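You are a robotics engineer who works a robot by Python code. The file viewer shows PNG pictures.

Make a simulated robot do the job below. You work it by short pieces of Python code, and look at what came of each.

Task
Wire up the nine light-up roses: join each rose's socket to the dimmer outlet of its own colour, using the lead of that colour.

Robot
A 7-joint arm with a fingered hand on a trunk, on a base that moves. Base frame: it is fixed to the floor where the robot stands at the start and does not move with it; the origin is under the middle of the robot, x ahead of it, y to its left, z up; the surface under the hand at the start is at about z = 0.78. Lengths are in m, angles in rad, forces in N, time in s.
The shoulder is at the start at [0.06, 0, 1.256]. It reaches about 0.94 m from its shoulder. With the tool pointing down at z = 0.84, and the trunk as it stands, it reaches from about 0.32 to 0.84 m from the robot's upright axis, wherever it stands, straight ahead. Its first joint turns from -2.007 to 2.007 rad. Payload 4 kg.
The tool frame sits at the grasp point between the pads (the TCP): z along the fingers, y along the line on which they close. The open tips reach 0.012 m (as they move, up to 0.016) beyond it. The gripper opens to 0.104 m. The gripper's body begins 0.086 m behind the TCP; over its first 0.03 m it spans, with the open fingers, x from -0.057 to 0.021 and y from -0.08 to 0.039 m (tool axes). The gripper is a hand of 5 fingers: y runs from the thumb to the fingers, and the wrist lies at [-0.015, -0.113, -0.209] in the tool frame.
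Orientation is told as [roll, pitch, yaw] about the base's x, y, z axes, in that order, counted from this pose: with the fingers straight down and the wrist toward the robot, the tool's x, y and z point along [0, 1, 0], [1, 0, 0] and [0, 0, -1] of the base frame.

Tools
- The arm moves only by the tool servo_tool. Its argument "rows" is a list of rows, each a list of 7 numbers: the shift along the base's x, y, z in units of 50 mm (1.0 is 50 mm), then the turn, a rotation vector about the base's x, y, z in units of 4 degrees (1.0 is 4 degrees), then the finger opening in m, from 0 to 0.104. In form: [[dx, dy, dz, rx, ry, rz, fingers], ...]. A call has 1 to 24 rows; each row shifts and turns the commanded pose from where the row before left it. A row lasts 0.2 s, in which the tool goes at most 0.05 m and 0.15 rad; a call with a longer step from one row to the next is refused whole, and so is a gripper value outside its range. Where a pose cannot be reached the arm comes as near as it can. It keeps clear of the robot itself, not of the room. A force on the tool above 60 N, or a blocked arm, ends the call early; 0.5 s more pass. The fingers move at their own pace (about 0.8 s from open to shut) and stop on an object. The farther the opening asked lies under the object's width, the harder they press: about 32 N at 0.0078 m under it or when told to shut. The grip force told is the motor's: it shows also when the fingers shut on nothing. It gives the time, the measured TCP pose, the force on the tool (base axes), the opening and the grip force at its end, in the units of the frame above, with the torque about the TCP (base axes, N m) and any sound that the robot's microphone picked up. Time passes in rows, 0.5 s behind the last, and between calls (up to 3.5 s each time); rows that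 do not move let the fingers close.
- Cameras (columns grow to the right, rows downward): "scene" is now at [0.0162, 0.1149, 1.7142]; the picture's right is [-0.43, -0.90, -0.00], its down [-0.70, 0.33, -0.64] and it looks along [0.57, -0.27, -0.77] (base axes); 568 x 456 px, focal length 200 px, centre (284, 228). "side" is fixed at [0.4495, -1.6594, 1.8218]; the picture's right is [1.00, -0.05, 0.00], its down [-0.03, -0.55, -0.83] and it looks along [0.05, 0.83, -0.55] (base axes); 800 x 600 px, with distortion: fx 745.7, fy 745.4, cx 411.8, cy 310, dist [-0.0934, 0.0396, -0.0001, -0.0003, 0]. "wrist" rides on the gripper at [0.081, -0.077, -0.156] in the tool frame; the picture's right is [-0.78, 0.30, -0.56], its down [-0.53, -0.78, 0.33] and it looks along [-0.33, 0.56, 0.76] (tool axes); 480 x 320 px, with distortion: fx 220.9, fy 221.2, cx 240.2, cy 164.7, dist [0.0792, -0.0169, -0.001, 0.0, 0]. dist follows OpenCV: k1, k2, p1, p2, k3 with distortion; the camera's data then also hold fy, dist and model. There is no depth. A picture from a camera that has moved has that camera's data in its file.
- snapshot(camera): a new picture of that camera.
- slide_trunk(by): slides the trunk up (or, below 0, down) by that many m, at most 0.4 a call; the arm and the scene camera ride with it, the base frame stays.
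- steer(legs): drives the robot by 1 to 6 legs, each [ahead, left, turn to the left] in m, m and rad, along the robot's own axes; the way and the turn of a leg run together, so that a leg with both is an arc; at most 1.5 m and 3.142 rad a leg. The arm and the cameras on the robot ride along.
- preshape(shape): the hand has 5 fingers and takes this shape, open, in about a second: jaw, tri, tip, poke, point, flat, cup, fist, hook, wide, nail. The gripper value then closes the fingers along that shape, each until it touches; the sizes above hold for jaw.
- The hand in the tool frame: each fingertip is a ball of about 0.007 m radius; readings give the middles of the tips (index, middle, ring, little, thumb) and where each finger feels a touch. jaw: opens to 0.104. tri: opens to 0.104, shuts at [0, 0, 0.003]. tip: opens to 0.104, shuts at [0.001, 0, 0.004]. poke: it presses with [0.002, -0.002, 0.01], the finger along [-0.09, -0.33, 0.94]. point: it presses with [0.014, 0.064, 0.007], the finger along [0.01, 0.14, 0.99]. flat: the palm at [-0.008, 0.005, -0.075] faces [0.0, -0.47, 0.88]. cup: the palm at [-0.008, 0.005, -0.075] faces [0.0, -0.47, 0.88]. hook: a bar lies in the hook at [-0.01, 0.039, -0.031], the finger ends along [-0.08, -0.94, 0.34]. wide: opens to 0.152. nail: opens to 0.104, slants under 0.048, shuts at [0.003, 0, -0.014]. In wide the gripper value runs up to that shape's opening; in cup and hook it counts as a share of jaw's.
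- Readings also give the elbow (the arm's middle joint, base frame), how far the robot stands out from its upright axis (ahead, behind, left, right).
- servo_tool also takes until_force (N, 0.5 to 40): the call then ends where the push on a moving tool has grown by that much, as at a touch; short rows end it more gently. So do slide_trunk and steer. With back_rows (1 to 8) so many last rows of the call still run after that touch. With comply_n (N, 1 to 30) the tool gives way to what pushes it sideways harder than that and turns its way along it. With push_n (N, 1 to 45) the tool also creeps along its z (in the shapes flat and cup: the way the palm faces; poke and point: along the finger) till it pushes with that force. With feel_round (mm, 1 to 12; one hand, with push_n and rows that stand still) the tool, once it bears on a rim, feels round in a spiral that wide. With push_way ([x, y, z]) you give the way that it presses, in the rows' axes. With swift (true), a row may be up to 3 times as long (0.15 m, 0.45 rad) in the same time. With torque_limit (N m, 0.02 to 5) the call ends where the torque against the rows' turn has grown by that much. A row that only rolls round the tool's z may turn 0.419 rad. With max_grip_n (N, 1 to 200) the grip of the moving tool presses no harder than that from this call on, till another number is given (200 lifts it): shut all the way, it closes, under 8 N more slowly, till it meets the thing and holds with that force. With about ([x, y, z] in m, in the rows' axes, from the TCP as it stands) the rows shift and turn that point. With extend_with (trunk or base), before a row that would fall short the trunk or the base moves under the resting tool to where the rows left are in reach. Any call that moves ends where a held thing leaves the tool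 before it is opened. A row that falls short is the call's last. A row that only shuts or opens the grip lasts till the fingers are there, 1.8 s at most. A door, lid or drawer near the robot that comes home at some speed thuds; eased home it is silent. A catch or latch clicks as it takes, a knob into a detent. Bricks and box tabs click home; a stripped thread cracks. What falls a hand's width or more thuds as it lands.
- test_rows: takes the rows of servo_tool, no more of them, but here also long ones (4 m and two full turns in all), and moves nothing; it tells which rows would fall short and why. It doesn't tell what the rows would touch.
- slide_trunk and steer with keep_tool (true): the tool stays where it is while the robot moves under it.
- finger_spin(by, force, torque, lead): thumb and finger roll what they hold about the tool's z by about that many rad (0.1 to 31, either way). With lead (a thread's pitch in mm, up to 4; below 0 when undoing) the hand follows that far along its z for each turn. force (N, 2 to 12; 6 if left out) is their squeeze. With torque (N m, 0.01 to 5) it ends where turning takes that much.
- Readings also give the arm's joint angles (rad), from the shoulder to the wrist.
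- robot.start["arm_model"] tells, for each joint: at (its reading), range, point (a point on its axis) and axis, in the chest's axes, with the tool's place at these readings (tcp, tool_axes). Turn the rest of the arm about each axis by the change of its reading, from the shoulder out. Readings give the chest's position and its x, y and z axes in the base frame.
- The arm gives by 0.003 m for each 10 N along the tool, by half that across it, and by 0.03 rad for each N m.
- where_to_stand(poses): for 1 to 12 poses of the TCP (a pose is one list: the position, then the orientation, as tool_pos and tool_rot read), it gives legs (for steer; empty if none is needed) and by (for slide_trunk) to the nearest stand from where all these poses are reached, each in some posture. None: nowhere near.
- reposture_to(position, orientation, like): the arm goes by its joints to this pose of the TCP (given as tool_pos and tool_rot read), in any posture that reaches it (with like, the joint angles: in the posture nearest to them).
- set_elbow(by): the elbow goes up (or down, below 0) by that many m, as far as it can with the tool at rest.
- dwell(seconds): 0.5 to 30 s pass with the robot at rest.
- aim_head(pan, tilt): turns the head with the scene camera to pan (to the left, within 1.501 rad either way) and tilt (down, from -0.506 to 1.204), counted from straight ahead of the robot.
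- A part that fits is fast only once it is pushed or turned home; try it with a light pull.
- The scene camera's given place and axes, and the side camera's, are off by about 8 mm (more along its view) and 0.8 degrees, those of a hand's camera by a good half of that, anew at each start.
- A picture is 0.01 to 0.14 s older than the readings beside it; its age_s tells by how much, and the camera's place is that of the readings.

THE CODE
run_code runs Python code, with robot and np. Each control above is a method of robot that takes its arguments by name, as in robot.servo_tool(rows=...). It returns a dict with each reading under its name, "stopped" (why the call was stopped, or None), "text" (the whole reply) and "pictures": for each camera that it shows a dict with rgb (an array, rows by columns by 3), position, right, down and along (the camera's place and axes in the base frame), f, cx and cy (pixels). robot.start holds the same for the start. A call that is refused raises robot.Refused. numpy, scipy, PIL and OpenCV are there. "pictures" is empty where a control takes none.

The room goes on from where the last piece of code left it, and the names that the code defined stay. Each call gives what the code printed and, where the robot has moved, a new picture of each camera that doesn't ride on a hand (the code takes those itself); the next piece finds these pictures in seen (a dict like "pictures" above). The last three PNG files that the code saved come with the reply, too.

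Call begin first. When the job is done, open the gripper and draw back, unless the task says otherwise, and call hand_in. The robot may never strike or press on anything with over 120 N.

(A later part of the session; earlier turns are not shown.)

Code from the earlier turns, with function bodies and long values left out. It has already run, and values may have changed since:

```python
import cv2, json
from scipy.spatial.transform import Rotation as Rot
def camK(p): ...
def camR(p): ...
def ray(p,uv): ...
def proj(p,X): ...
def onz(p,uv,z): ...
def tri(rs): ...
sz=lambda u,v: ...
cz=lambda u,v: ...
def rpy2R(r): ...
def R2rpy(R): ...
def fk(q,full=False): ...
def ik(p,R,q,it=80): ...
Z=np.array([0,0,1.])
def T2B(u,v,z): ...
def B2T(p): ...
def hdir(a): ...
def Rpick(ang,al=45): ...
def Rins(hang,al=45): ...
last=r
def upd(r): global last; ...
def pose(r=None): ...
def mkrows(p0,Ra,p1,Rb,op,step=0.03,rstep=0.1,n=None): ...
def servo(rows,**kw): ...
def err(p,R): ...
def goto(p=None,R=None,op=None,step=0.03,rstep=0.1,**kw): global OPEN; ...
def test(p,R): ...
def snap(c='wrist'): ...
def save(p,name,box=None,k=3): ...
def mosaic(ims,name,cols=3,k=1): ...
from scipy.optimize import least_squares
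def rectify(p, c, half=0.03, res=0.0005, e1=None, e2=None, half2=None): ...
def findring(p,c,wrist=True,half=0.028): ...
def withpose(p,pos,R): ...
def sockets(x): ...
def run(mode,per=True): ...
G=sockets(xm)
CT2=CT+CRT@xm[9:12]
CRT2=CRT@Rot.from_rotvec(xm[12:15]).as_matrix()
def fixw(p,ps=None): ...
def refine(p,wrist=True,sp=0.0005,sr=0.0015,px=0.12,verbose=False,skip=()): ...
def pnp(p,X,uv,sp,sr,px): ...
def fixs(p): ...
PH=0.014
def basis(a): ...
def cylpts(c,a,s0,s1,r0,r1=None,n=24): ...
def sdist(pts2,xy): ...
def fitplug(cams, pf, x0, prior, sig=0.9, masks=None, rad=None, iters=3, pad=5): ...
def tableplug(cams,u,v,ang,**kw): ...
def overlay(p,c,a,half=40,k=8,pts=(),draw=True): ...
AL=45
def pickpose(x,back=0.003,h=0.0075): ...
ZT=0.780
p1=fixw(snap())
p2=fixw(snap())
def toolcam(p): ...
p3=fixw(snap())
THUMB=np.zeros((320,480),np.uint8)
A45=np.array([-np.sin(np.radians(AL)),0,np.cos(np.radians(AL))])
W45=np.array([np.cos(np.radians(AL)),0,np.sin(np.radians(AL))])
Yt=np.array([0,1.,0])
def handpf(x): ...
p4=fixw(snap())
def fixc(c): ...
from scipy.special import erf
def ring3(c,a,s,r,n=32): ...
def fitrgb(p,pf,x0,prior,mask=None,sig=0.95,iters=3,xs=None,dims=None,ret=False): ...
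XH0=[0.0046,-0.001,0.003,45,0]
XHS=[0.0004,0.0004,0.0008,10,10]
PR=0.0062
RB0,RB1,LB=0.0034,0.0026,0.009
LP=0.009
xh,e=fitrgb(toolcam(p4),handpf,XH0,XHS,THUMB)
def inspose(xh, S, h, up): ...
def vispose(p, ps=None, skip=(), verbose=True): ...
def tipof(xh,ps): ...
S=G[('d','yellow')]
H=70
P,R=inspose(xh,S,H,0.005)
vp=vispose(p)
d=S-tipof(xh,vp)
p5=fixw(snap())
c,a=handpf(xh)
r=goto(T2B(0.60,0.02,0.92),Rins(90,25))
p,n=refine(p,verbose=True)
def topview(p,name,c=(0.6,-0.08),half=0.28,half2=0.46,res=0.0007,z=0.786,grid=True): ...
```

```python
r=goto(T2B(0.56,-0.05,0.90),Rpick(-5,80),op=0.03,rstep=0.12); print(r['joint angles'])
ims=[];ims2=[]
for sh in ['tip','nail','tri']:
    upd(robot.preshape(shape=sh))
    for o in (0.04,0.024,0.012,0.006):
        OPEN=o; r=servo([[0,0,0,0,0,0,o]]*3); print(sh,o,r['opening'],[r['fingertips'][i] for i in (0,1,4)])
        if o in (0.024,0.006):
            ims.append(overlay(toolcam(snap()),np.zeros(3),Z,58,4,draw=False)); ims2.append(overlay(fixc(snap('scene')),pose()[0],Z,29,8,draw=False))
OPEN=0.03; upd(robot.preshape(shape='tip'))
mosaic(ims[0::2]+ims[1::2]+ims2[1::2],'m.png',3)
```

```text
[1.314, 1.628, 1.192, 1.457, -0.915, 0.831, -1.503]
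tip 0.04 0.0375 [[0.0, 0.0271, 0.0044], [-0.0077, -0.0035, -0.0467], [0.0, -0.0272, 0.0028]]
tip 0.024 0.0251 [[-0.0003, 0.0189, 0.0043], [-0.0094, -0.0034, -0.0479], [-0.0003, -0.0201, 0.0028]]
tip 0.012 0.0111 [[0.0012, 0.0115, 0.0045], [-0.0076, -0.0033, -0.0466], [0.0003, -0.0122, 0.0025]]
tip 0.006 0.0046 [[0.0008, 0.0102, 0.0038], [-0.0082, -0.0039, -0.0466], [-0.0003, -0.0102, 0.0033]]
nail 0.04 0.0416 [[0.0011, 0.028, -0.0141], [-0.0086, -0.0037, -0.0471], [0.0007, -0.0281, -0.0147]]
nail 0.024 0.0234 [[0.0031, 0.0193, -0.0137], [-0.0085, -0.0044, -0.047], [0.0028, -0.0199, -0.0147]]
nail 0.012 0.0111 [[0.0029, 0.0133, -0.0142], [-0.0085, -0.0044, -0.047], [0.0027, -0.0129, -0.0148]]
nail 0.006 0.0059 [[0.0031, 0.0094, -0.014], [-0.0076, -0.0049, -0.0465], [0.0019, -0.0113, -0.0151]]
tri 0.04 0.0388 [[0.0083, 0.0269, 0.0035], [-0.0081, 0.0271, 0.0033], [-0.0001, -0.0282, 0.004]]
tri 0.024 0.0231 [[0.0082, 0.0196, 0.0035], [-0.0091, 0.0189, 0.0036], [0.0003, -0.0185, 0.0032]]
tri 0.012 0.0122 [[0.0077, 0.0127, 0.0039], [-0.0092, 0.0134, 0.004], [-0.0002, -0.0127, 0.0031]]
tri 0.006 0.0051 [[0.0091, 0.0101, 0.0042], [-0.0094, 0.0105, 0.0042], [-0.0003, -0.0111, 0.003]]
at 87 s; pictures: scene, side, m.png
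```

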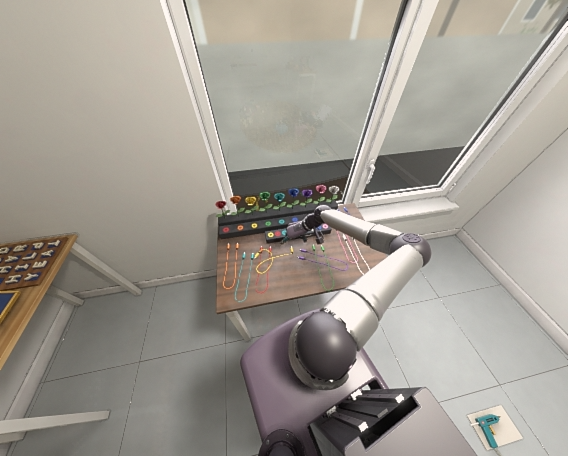

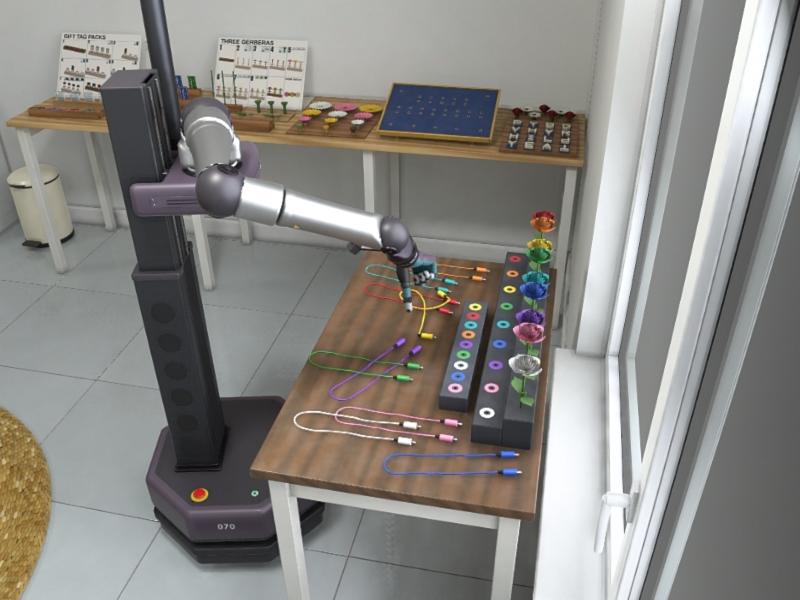

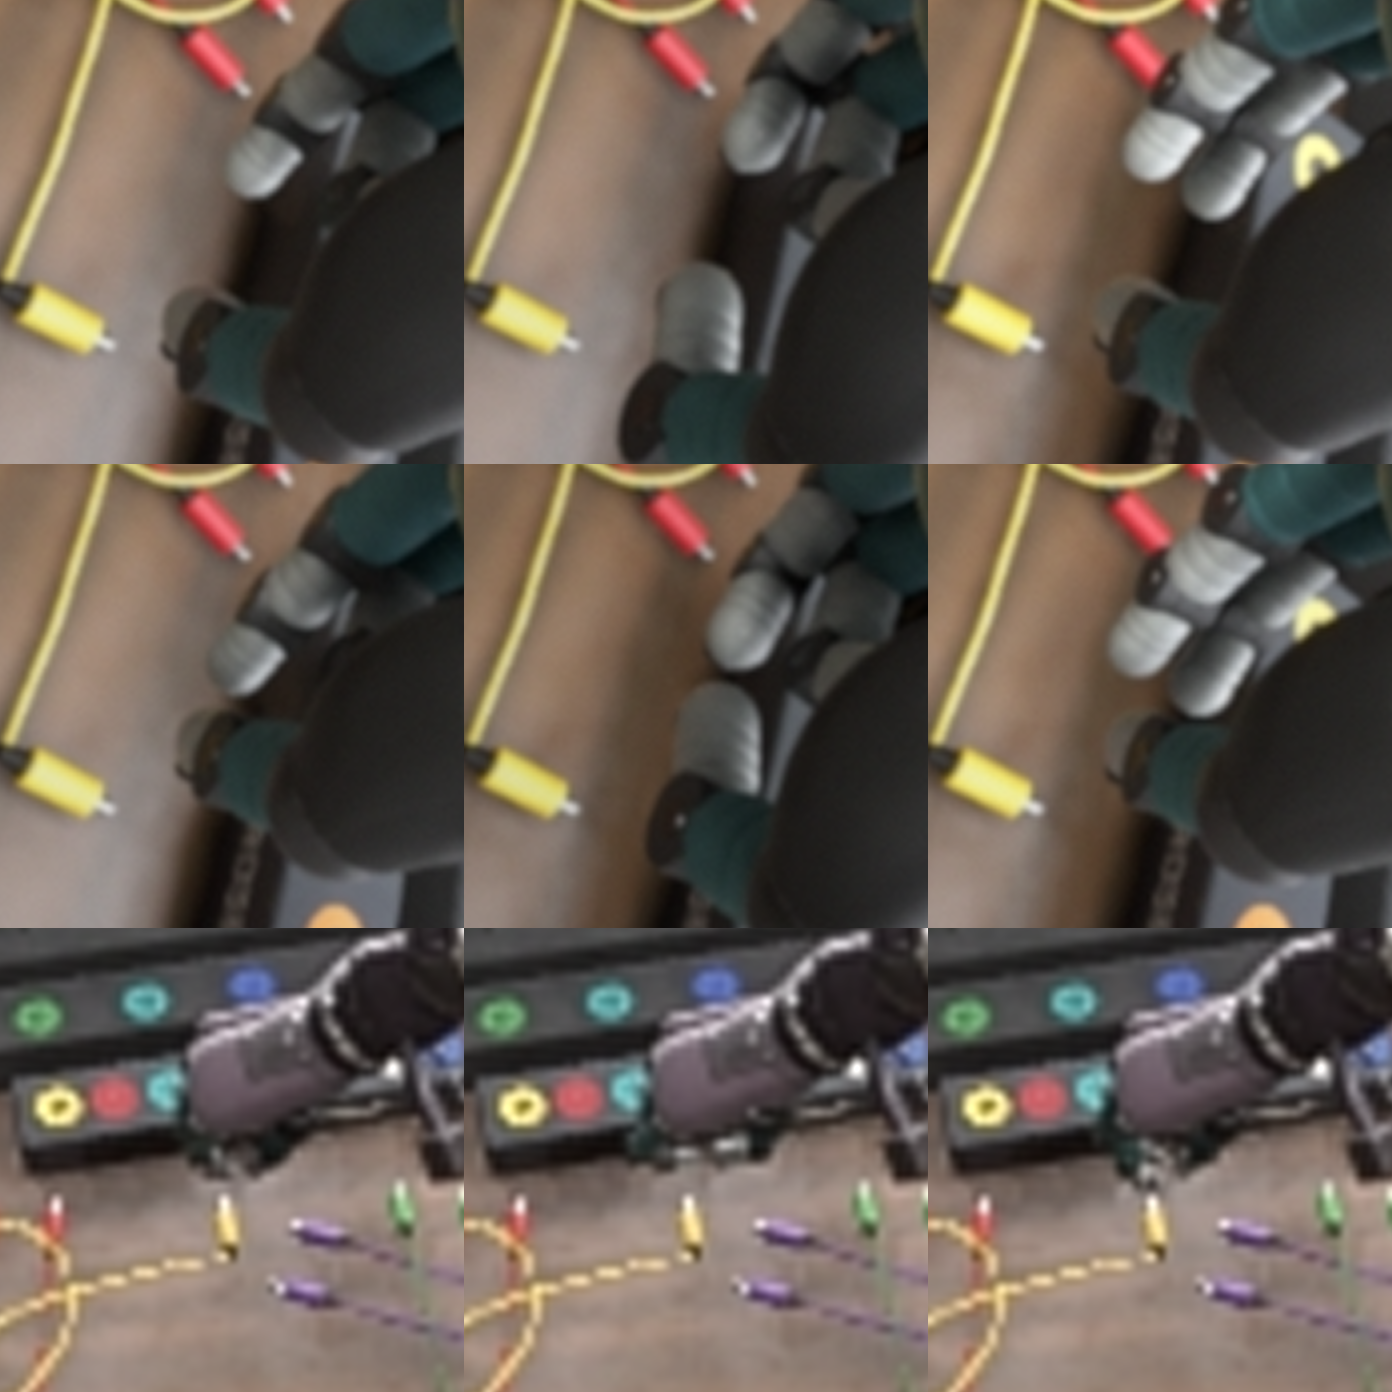

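```python
def tpf(x): return T2B(x[0],x[1],ZT+PR),hdir(x[2])
def locate(x,p=None,show=None):
    p=p or fixw(snap())
    x1,e1=tableplug([p],*x,masks=[HAND2])
    x2,e2=fitrgb(p,tpf,x1,[0.003,0.003,8],HAND2)
    if show is not None: show.append(overlay(p,*tpf(x2),40,6))
    print('located',x1,x2,e2); return x2
HAND2=np.zeros((320,480),np.uint8)
cv2.fillPoly(HAND2,[np.array([(212,222),(222,214),(246,218),(262,192),(240,192),(230,180),(258,145),(298,114),(330,118),(380,155),(450,205),(479,205),(479,319),(345,319),(300,255),(255,266),(214,245)])],1)
def st(r=None):
    r=r or last; pp,RR=pose(r)
    print('t',r['time'],'uvz',B2T(pp),'F',np.round(B2T(np.array(r.get('mean force',r['wrist_force']))),1),'op',r['opening'],'grip',r['finger_force'],'tips',[r['fingertips'][i] for i in (0,4)],'touch',r.get('touch'),r.get('sound',''))
x=np.array([0.587,-0.051,0]); sh=[]
P,R=pickpose(x,back=0.002,h=0.0085)
r=goto(P+Z*0.07,R,op=0.028,rstep=0.12); x=locate(x,show=sh)
P,R=pickpose(x,back=0.002,h=0.0085)
r=goto(P+Z*0.03,R); x=locate(x,show=sh)
P,R=pickpose(x,back=0.002,h=0.0085)
r=goto(P+Z*0.008,R,op=0.024,step=0.012); st(); print(B2T(P),r['joint angles'])
d=P-pose()[0]; d[2]=0
r=servo([list(np.r_[d/0.05,0,0,0,OPEN])]+[[0,0,-0.02,0,0,0,OPEN]]*14,until_force=3.0); st()
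r=servo([[0,0,0,0,0,0,OPEN]]*4,push_n=4,push_way=[0,0,-1]); st()
OPEN=0.0
r=servo([[0,0,0,0,0,0,0.0]]*3,max_grip_n=7); st()
ps=pose(); print('expected',[(ps[1].T@(tpf(x)[0]-ps[0]))@e for e in (W45,Yt,A45)])
r=servo([[0,0,0.06,0,0,0,0.0]]*5); st()
p=snap(); xh,e=fitrgb(toolcam(p),handpf,XH0,XHS,THUMB); print(xh,e); sh.append(overlay(toolcam(p),*handpf(xh),30,8))
mosaic(sh,'m.png',3)
```

```text
located [ 0.589  -0.05   -1.1113] [ 0.5859 -0.0502 -1.7247] 8.2
located [ 0.5935 -0.049  -5.6707] [ 0.5883 -0.0494 -1.9287] 10.0
t 93.0 uvz [ 0.5838 -0.047   0.7983] F [0.6 0.1 0.1] op 0.0238 grip 0.1 tips [[-0.0003, 0.019, 0.0039], [0.0001, -0.0203, 0.0031]] touch None 
[ 0.5838 -0.0493  0.791 ] [1.503, 1.983, 1.086, 1.48, -0.892, 0.312, -2.307]
STOPPED: stopped in row 12: the force on the tool changed by as much as was asked; the commanded pose now lies on the row's line, as far along as the tool got
t 95.9 uvz [ 0.5842 -0.0497  0.791 ] F [ 0.3 -1.   0.7] op 0.0228 grip 0.2 tips [[-0.0003, 0.019, 0.0039], [0.0001, -0.0203, 0.0031]] touch [[0.0031, 0.0207, 0.0127], None, None, None, [0.0032, -0.0233, 0.0127]] 
t 97.4 uvz [ 0.5842 -0.0508  0.7904] F [-0.8 -0.2  3.3] op 0.0272 grip 1.2 tips [[-0.0003, 0.019, 0.0039], [-0.0001, -0.02, 0.0017]] touch [[0.0032, 0.0203, 0.0119], None, None, None, [0.0031, -0.0228, 0.0116]] 
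t 98.7 uvz [ 0.5839 -0.0505  0.7902] F [-0.8  0.1  3.3] op 0.0186 grip 7.3 tips [[0.0013, 0.0102, 0.0021], [0.0009, -0.0118, 0.0015]] touch [[0.0026, 0.0081, 0.0062], None, None, None, [0.0012, -0.0065, 0.003]] 
expected [np.float64(0.003997074442481688), np.float64(0.0012205807912620637), np.float64(0.004287921022770303)]
t 100.2 uvz [ 0.5835 -0.0515  0.8028] F [-0.2  0.4 -0.9] op 0.0132 grip 3.2 tips [[0.0002, 0.0113, 0.0029], [-0.0006, -0.0133, 0.0032]] touch [[0.0011, 0.0059, 0.0036], None, None, None, [0.0014, -0.006, 0.0045]] 
[ 0.0047 -0.0009  0.0031 48.8202 -4.6841] 9.4
at 100 s; pictures: scene, side, m.png
```

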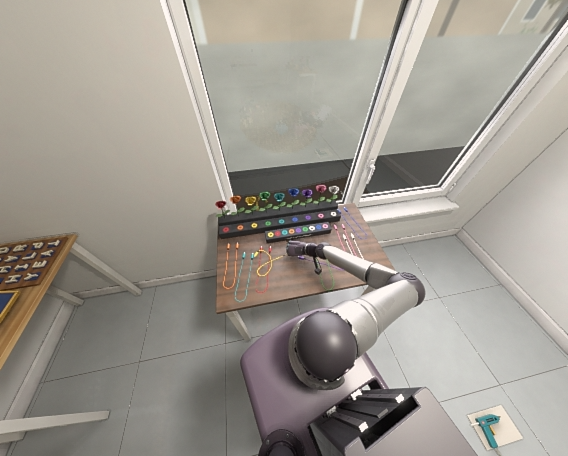

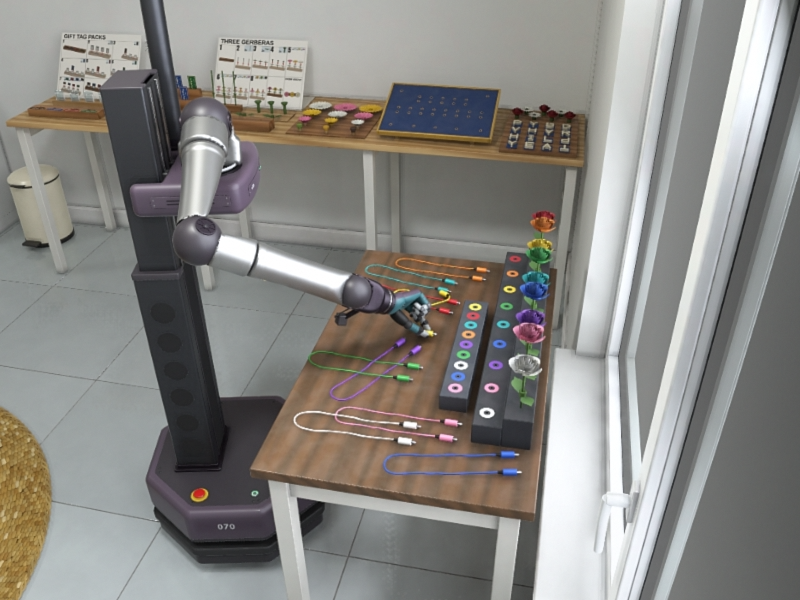

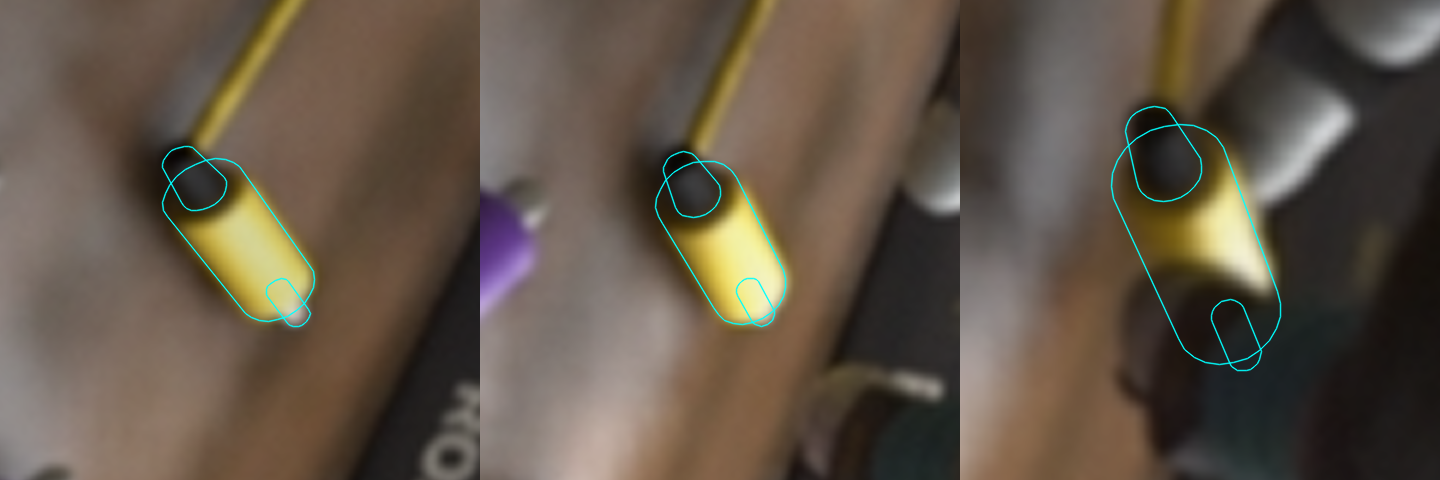

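```python
def inhand(x0=None,show=None):
    p=toolcam(snap()); xh,e=fitrgb(p,handpf,XH0 if x0 is None else x0,XHS,THUMB); print('in hand',xh,e)
    if show is not None: show.append(overlay(p,*handpf(xh),30,8))
    return xh
sh=[]
for i in range(3):
    upd(robot.dwell(seconds=5)); st(); inhand()
r=servo([[0,0.4,0,0,0,0,0.0]]*2+[[0,-0.4,0,0,0,0,0.0]]*2); st(); inhand(show=sh)
r=servo([[0,0,0,0,0,0,0.0]]*5,max_grip_n=10); st(); inhand(show=sh)
upd(robot.dwell(seconds=5)); st(); inhand(show=sh)
mosaic(sh,'m.png',3)
```

```text
t 105.2 uvz [ 0.5834 -0.0517  0.8032] F [-0.1  0.  -0.2] op 0.0132 grip 2.9 tips [[0.0002, 0.0113, 0.0029], [-0.0006, -0.0133, 0.0032]] touch [[0.0018, 0.0055, 0.0049], None, None, None, [0.0004, -0.0054, 0.0039]] 
in hand [ 0.0047 -0.0009  0.0031 48.6377 -4.581 ] 9.5
t 110.2 uvz [ 0.5834 -0.0517  0.8032] F [-0.1  0.1 -0.1] op 0.0132 grip 3.5 tips [[0.0002, 0.0113, 0.0029], [-0.0002, -0.0126, 0.0014]] touch [[0.002, 0.0059, 0.0045], None, None, None, [0.001, -0.0059, 0.004]] 
in hand [ 0.0047 -0.0008  0.003  48.6681 -5.7199] 8.8
t 115.2 uvz [ 0.5834 -0.0517  0.8032] F [ 0.   0.1 -0.1] op 0.01 grip 2.9 tips [[0.0008, 0.0102, 0.0036], [-0.0004, -0.0129, 0.0029]] touch [[0.0022, 0.0053, 0.0048], None, None, None, [0.002, -0.0065, 0.0044]] 
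in hand [ 0.0055 -0.0012  0.0035 48.2392 -6.8975] 8.0
t 116.7 uvz [ 0.5835 -0.0511  0.8033] F [-0.8  0.1 -0.9] op 0.01 grip 2.9 tips [[0.0008, 0.0102, 0.0036], [-0.0004, -0.0129, 0.0029]] touch [[0.0021, 0.0054, 0.0045], None, None, None, [0.0028, -0.0061, 0.0039]] 
in hand [ 0.0055 -0.0012  0.0036 48.5522 -7.7239] 9.1
t 117.7 uvz [ 0.5835 -0.0511  0.8033] F [ 0.1  0.2 -0.1] op 0.01 grip 4.5 tips [[0.0009, 0.0095, 0.0024], [0.0005, -0.0114, 0.0028]] touch [[0.0022, 0.0051, 0.0037], None, None, None, [0.0013, -0.0067, 0.0047]] 
in hand [ 0.0054 -0.0012  0.0036 48.0199 -4.3062] 8.0
t 122.7 uvz [ 0.5835 -0.0512  0.8033] F [-0.   0.1 -0. ] op 0.0101 grip 4.2 tips [[0.0004, 0.0093, 0.0035], [0.0005, -0.0114, 0.0028]] touch [[0.0017, 0.0047, 0.0045], None, None, None, [0.002, -0.007, 0.0038]] 
in hand [ 0.0058 -0.0012  0.0038 48.2853 -6.5073] 9.0
at 123 s; pictures: scene, side, m.png
```

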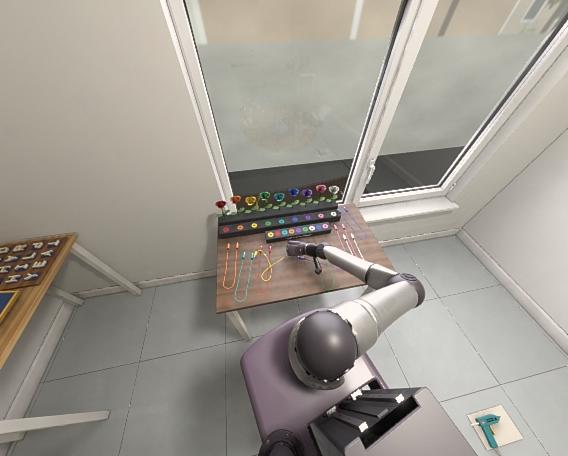

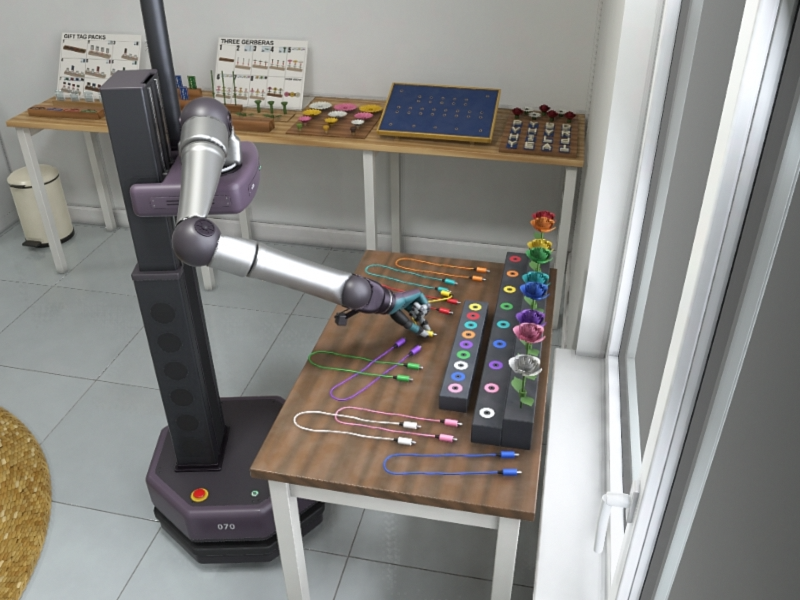

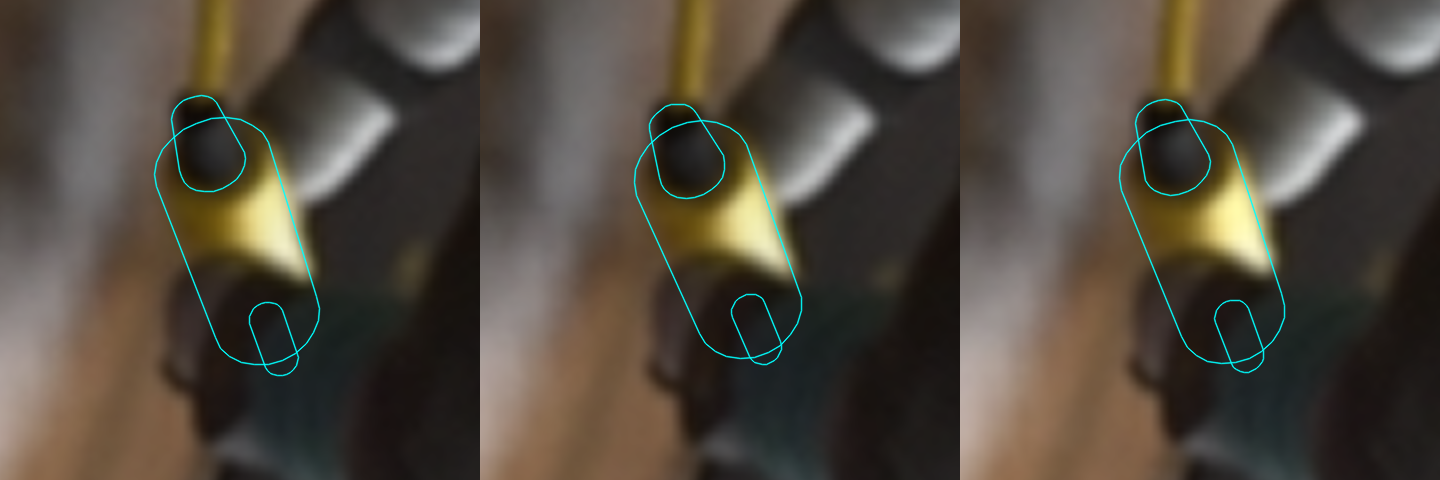

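```python
r=servo([[0,0,-0.04,0,0,0,0.0]]*6); st()
OPEN=0.026; r=servo([[0,0,0,0,0,0,OPEN]]*2)
r=goto(pose()[0]+Z*0.06); upd(robot.preshape(shape='nail')); r=goto(op=0.026); r=servo([[0,0,0,0,0,0,OPEN]]*2); st()
sh=[]; x=locate(x,show=sh)
NP=np.array([0.003,0,-0.0143])
def pickpose(x,back=0.002,h=0.009,al=None):
    R=Rpick(x[2],al or AL); return T2B(x[0],x[1],ZT+h)-hdir(x[2])*back-R@NP,R
P,R=pickpose(x)
r=goto(P+Z*0.008,R,step=0.015); st(); print(B2T(P))
d=P-pose()[0]; d[2]=0
r=servo([list(np.r_[d/0.05,0,0,0,OPEN])]+[[0,0,-0.02,0,0,0,OPEN]]*14,until_force=2.5); st()
sh.append(overlay(toolcam(snap()),NP,A45,40,6,draw=False))
OPEN=0.0
r=servo([[0,0,0,0,0,0,0.0]]*3,max_grip_n=7,push_n=2,push_way=[0,0,-1]); st()
ps=pose(); print('expected',[(ps[1].T@(tpf(x)[0]-ps[0])-NP)@e for e in (W45,Yt,A45)])
sh.append(overlay(toolcam(snap()),NP,A45,40,6,draw=False))
r=servo([[0,0,0.06,0,0,0,0.0]]*5); st()
sh.append(overlay(toolcam(snap()),NP,A45,40,6,draw=False))
upd(robot.dwell(seconds=8)); st()
sh.append(overlay(toolcam(snap()),NP,A45,40,6,draw=False))
sh.append(overlay(fixs(snap('side')),pose()[0],A45,30,8,draw=False))
mosaic(sh,'m.png',3)
```

```text
t 124.3 uvz [ 0.5833 -0.0509  0.793 ] F [-0.6  0.2 -0.3] op 0.0082 grip 5.1 tips [[0.0004, 0.0093, 0.0035], [-0.0016, -0.0119, 0.0025]] touch [[0.0013, 0.0049, 0.0055], None, None, None, [0.0017, -0.0071, 0.0044]] 
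t 130.6 uvz [ 0.5819 -0.0503  0.8528] F [ 0.3  0.2 -0.2] op 0.0257 grip 0.1 tips [[0.0018, 0.0198, -0.0139], [0.0026, -0.021, -0.0155]] touch None 
located [ 0.593  -0.0513  1.9573] [ 0.5884 -0.0515  2.6844] 6.6
t 132.2 uvz [ 0.6013 -0.0513  0.7883] F [ 0.9 -0.2 -0.4] op 0.0257 grip 0.0 tips [[0.0021, 0.0214, -0.014], [0.0026, -0.021, -0.0155]] touch None 
[ 0.5986 -0.051   0.781 ]
STOPPED: stopped in row 13: the force on the tool changed by as much as was asked; the commanded pose now lies on the row's line, as far along as the tool got
t 135.2 uvz [ 0.5978 -0.0512  0.7793] F [ 0.4 -0.1  1.1] op 0.0261 grip 0.0 tips [[0.0017, 0.0204, -0.0137], [0.0026, -0.021, -0.0155]] touch [None, None, None, None, [0.0082, -0.0171, -0.0074]] 
t 137.5 uvz [ 0.5989 -0.0509  0.7809] F [-0.1  0.5  2.3] op 0.0074 grip 7.4 tips [[0.0037, 0.0095, -0.0145], [0.003, -0.0133, -0.0152]] touch [[0.0029, 0.0052, -0.009], None, None, None, [0.0021, -0.0073, -0.0122]] 
expected [np.float64(0.0027483643128457494), np.float64(-0.00022965406576182663), np.float64(0.001664110384399857)]
t 139.1 uvz [ 0.599  -0.052   0.7945] F [0.5 0.1 0.1] op 0.0078 grip 3.2 tips [[0.0026, 0.0106, -0.0136], [0.003, -0.0133, -0.0152]] touch [[0.0042, 0.0046, -0.0118], None, None, None, [0.0025, -0.0069, -0.0126]] 
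t 147.1 uvz [ 0.5991 -0.0521  0.7947] F [-0.  -0.  -0.1] op 0.0082 grip 3.3 tips [[0.004, 0.0102, -0.0132], [0.0032, -0.0146, -0.0154]] touch [[0.0029, 0.0038, -0.0105], None, None, None, [0.0042, -0.0079, -0.0132]]
at 147 s; pictures: scene, side, m.png
```

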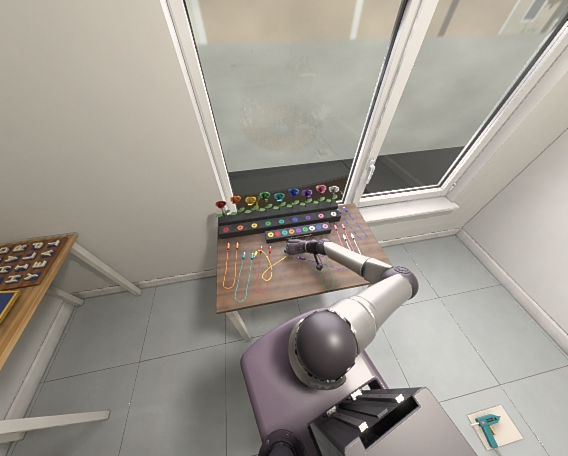

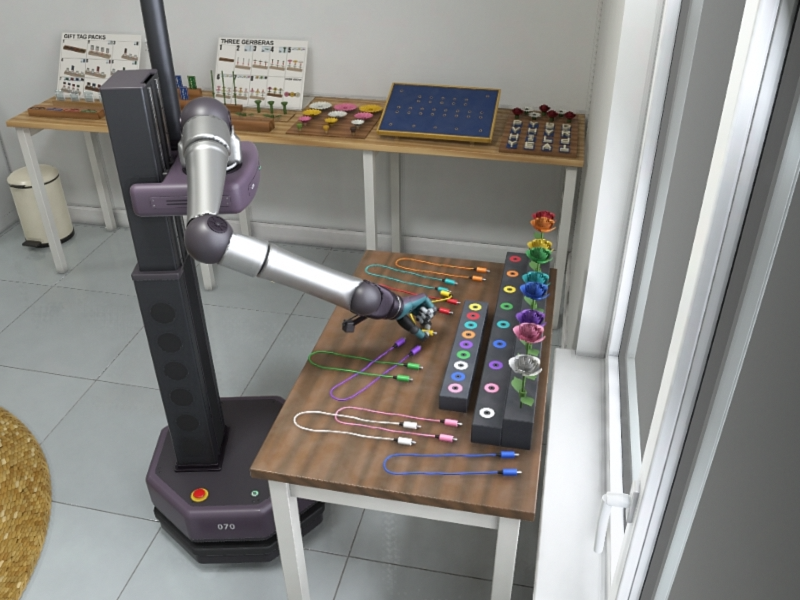

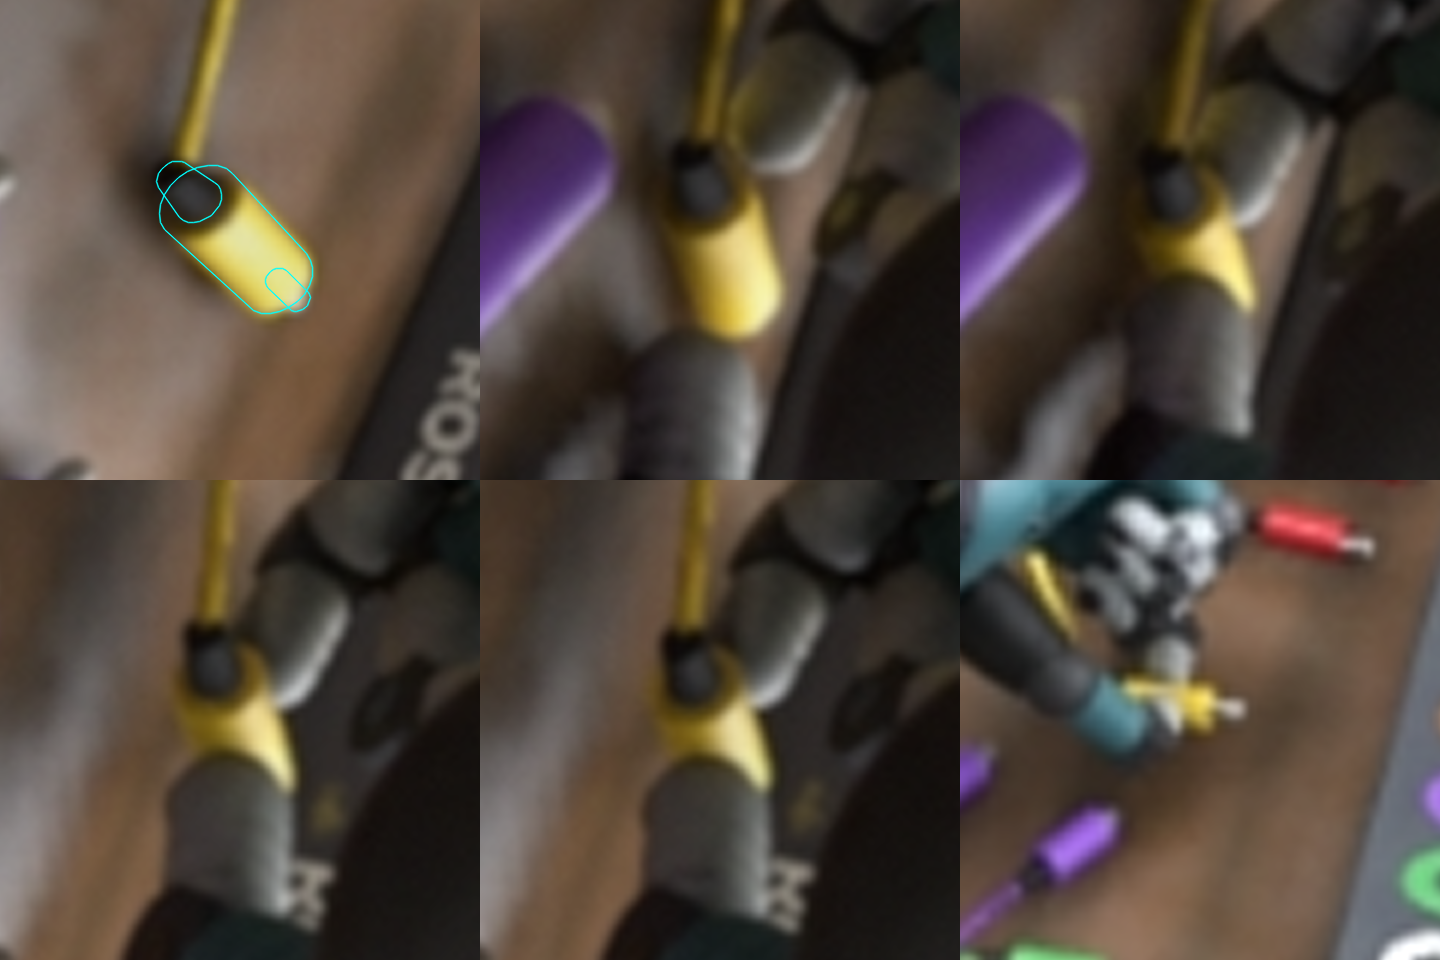

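```python
p=toolcam(snap()); m=proj(p,NP)[0]; ox,oy=int(m[0])-40,int(m[1])-40
THUMBN=np.zeros((320,480),np.uint8)
cv2.fillPoly(THUMBN,[np.array([(ox+a/6,oy+b/6) for a,b in [(160,320),(175,285),(205,268),(240,266),(275,285),(295,310),(330,330),(480,330),(480,480),(150,480)]]).round().astype(np.int32)],1)
def handpfN(x):
    c,a=handpf(x); return c+NP-A45*0.002,a
XN0=[0.0027,-0.001,0.0017,45,0]; XNS=[0.001,0.0004,0.0008,10,10]
def inhandN(show=None):
    p=toolcam(snap()); xh,e=fitrgb(p,handpfN,XN0,XNS,THUMBN); print('in hand',xh,e)
    if show is not None: show.append(overlay(p,*handpfN(xh),30,8))
    return xh
sh=[]; inhandN(sh)
for i in range(3):
    upd(robot.dwell(seconds=8)); st(); inhandN()
inhandN(sh)
r=servo([[0,0,0,0,0,0,0.0]]*5,max_grip_n=14); st(); inhandN()
for i in range(2):
    upd(robot.dwell(seconds=6)); st(); inhandN()
inhandN(sh)
mosaic(sh,'m.png',3)
```

```text
in hand [ 0.0022 -0.001   0.0037 45.6608 -1.7275] 9.3
t 155.1 uvz [ 0.5991 -0.0521  0.7947] F [-0.  0. -0.] op 0.0065 grip 2.8 tips [[0.0034, 0.0083, -0.0131], [0.0031, -0.0138, -0.0156]] touch [[0.0047, 0.0047, -0.0116], None, None, None, [0.0037, -0.0078, -0.013]] 
in hand [ 0.0027 -0.0011  0.0057 50.6564 -9.2122] 9.3
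t 163.1 uvz [ 0.5991 -0.0521  0.7947] F [ 0.1 -0.1 -0.2] op 0.0065 grip 3.3 tips [[0.0034, 0.0083, -0.0131], [0.0031, -0.0138, -0.0156]] touch [[0.0044, 0.0032, -0.0127], None, None, None, [0.0046, -0.0071, -0.0131]] 
in hand [ 0.0027 -0.0011  0.0056 50.6498 -9.1483] 8.9
t 171.1 uvz [ 0.5991 -0.0521  0.7947] F [ 0.   0.1 -0. ] op 0.0065 grip 3.5 tips [[0.0034, 0.0083, -0.0131], [0.0031, -0.0138, -0.0156]] touch [[0.0046, 0.0048, -0.0117], None, None, None, [0.0041, -0.0075, -0.0133]] 
in hand [ 0.0027 -0.0011  0.0056 50.5864 -9.111 ] 8.4
in hand [ 0.0027 -0.0011  0.0056 50.617  -9.1331] 8.8
t 172.1 uvz [ 0.5991 -0.0521  0.7947] F [ 0.1  0.2 -0.1] op 0.0063 grip 6.4 tips [[0.0034, 0.0083, -0.0131], [0.0032, -0.0136, -0.0154]] touch [[0.0017, 0.0043, -0.0105], None, None, None, [0.0032, -0.0082, -0.0111]] 
in hand [ 0.0029 -0.0012  0.0056 49.1624 -5.9177] 8.4
t 178.1 uvz [ 0.5991 -0.0521  0.7947] F [-0.   0.1 -0.1] op 0.0063 grip 6.4 tips [[0.0034, 0.0083, -0.0131], [0.0032, -0.0136, -0.0154]] touch [[0.002, 0.004, -0.0099], None, None, None, [0.0029, -0.008, -0.0104]] 
in hand [ 0.0029 -0.0012  0.0054 48.8695 -5.4752] 8.3
t 184.1 uvz [ 0.5991 -0.0521  0.7947] F [ 0.   0.  -0.1] op 0.0057 grip 6.4 tips [[0.0034, 0.0083, -0.0131], [0.0014, -0.013, -0.0153]] touch [[0.0033, 0.0046, -0.0112], None, None, None, [0.0024, -0.0083, -0.0104]] 
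in hand [ 0.0028 -0.001   0.0057 49.0894 -6.9254] 8.8
in hand [ 0.0027 -0.0011  0.0056 48.8996 -6.7678] 8.1
at 184 s; pictures: scene, side, m.png
```

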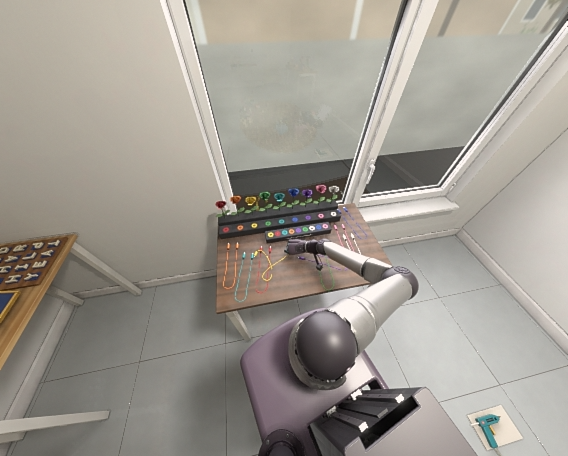

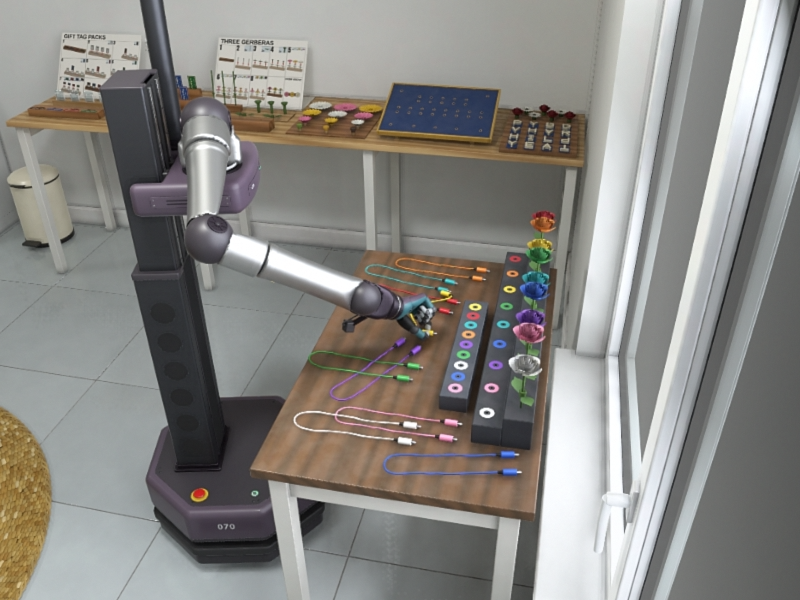

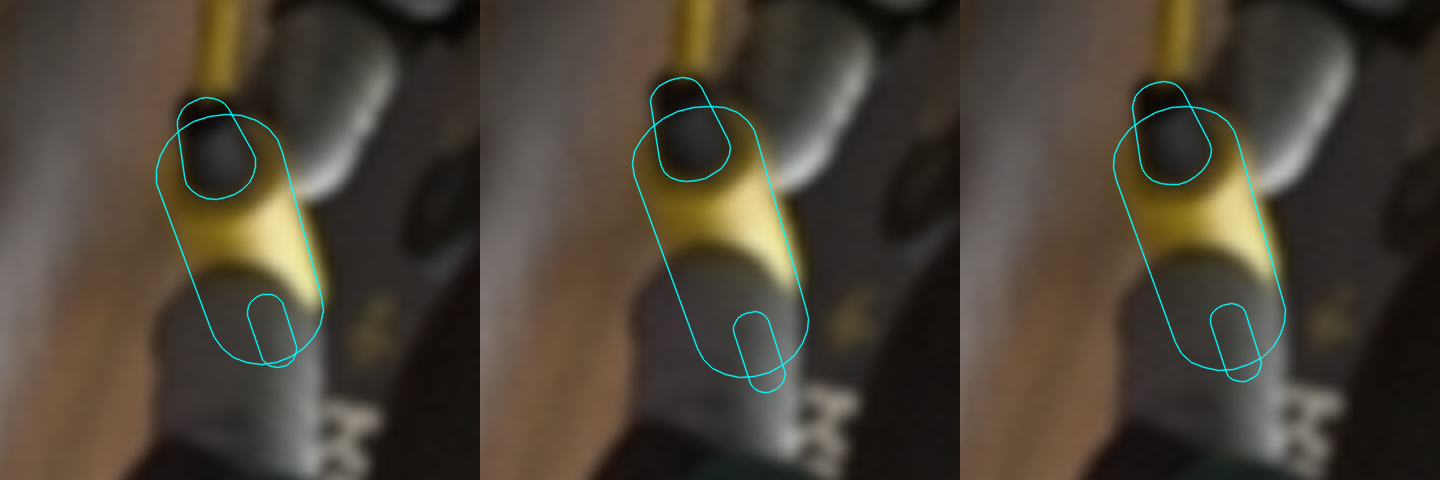

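```python
r=goto(pose()[0]+Z*0.07,step=0.015); st()
P=T2B(0.63,0.0,0.875); R=Rins(35,AL)
print(test(P,R))
r=goto(P,R,rstep=0.1); st(); print(r['joint angles'])
sh=[]; xh=inhandN(sh); sh.append(overlay(toolcam(snap()),NP,A45,30,8,draw=False))
ps=pose(); c,a=handpfN(xh)
sh.append(overlay(fixs(snap('side')),ps[0]+ps[1]@c,ps[1]@a,40,6))
mosaic(sh,'m.png',3)
```

```text
t 185.7 uvz [ 0.5982 -0.0515  0.8644] F [-0.   0.5 -0.2] op 0.0062 grip 5.9 tips [[0.0034, 0.0083, -0.0131], [0.0031, -0.0137, -0.0151]] touch [[0.0017, 0.0039, -0.0097], None, None, None, [0.0024, -0.0077, -0.0111]] 
would fall short: row 5, 6, 7, 8, 9, 10, 11, 12, 13, 14 (row 5: the arm would meet the robot's body; short by 0.002 m and 0.087 rad; another posture of the arm reaches the last pose; with extend_with the robot looks for a place from which the rows are in reach)
fingertips at the last pose, as now bent (base frame): [[0.607, -0.169, 0.888], [0.564, -0.173, 0.912], [0.548, -0.176, 0.904], [0.537, -0.179, 0.9], [0.597, -0.148, 0.889]]
pose error [0.0405 1.8538]
t 188.4 uvz [ 0.609  -0.0342  0.8695] F [-0.9  0.6 -0.5] op 0.0063 grip 6.1 tips [[0.0034, 0.0083, -0.0131], [0.0031, -0.0137, -0.0151]] touch [[0.0018, 0.0038, -0.0099], None, None, None, [0.0022, -0.0084, -0.0111]] 
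[1.56, 1.998, 1.148, 1.602, -0.36, 0.058, -2.073]
in hand [ 0.0026 -0.0014  0.0029 46.0724  2.2459] 9.0
at 188 s; pictures: scene, side, m.png
```

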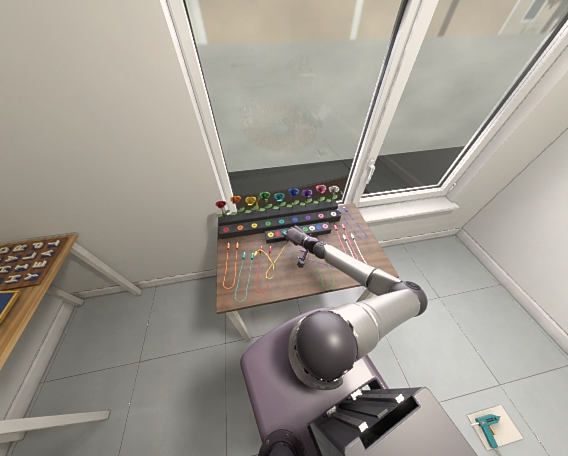

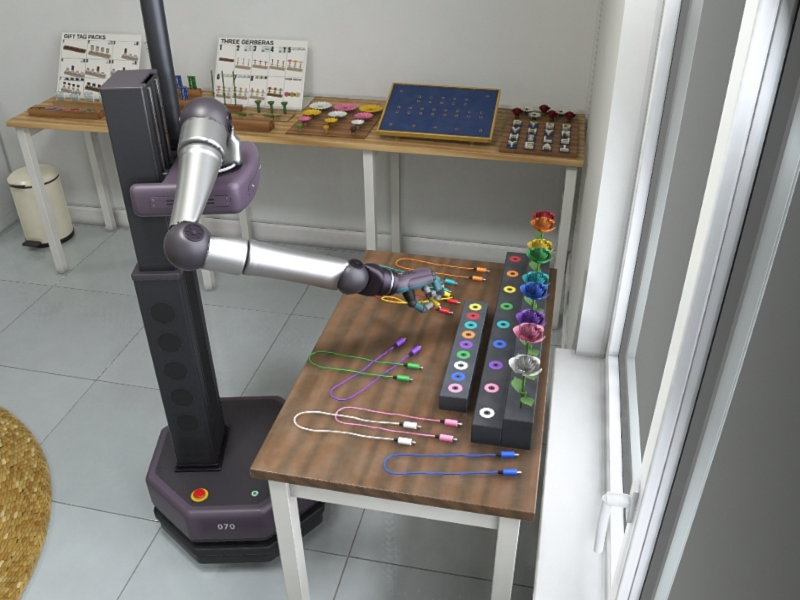

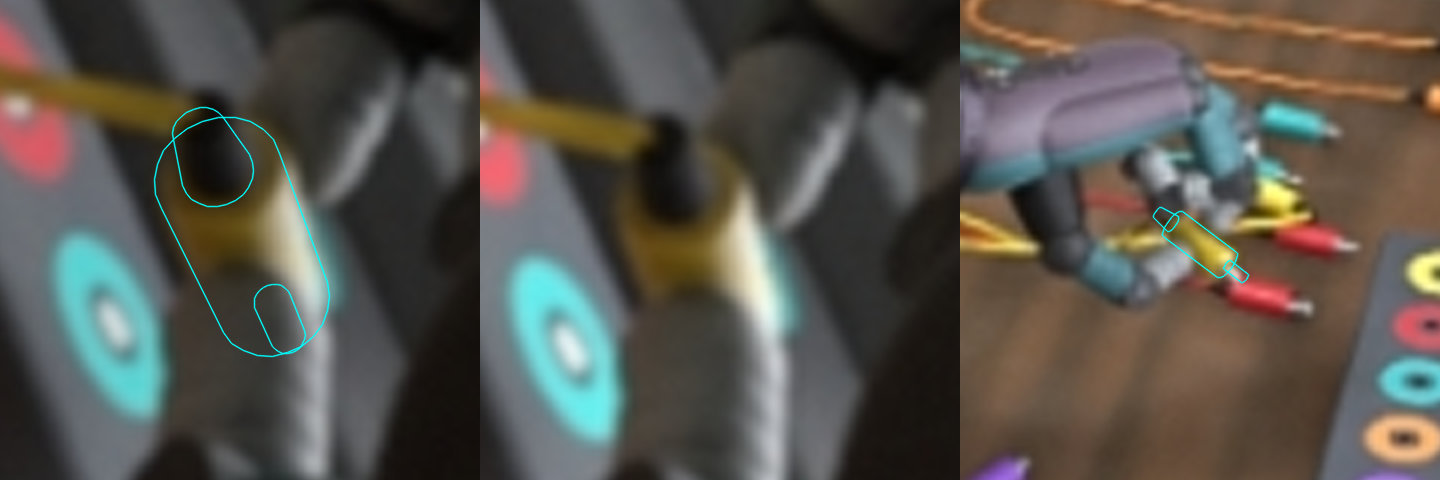

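```python
class Halt(Exception): pass
def go(p=None,R=None,op=None,step=0.03,rstep=0.1,**kw):
    p0,Ra=pose(); p=p0 if p is None else np.array(p,float); R=Ra if R is None else R
    t=test(p,R)
    if not t.startswith('every row'): raise Halt(t.split('\n')[0])
    r=goto(p,R,op,step,rstep,**kw)
    if r['stopped'] and 'until_force' not in kw: raise Halt(r['stopped'])
    e=err(p,R)
    if not r['stopped'] and (e[0]>0.008 or e[1]>0.06): raise Halt('fell short '+r['text'].split('\n')[-1])
    return r
r=upd(robot.set_elbow(by=0.25)); print(r['elbow'],r['joint angles']); st()
r=go(P,R); st(); print(r['joint angles'],r['elbow'])
sh=[]; xh=inhandN(sh); sh.append(overlay(toolcam(snap()),NP,A45,30,8,draw=False))
ps=pose(); c,a=handpfN(xh)
sh.append(overlay(fixs(snap('side')),ps[0]+ps[1]@c,ps[1]@a,40,6))
mosaic(sh,'m.png',3)
```

```text
[0.0725, -0.3253, 1.1312] [1.536, 1.951, 1.108, 1.6, 0.562, 0.065, -2.946]
t 190.1 uvz [ 0.609  -0.0339  0.8692] F [-0.2  0.6  0.4] op 0.0063 grip 6.0 tips [[0.0034, 0.0083, -0.0131], [0.0031, -0.0137, -0.0151]] touch [[0.0015, 0.0038, -0.01], None, None, None, [0.0013, -0.0078, -0.0112]] 
Traceback (most recent call last):
  File "code23", line 13, in <module>
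    r=go(P,R); st(); print(r['joint angles'],r['elbow'])
  File "code23", line 6, in go
    if not t.startswith('every row'): raise Halt(t.split('\n')[0])
                                      ^^^^^^^^^^^^^^^^^^^^^^^^^^^^
Halt: would fall short: row 1, 2, 3, 4, 5, 6, 7, 8, 9, 10 (row 1: the arm would meet the robot's body; short by 0.003 m and 0.122 rad; another posture of the arm reaches the last pose; with extend_with the robot looks for a place from which the rows are in reach)
at 190 s; pictures: scene, side
```

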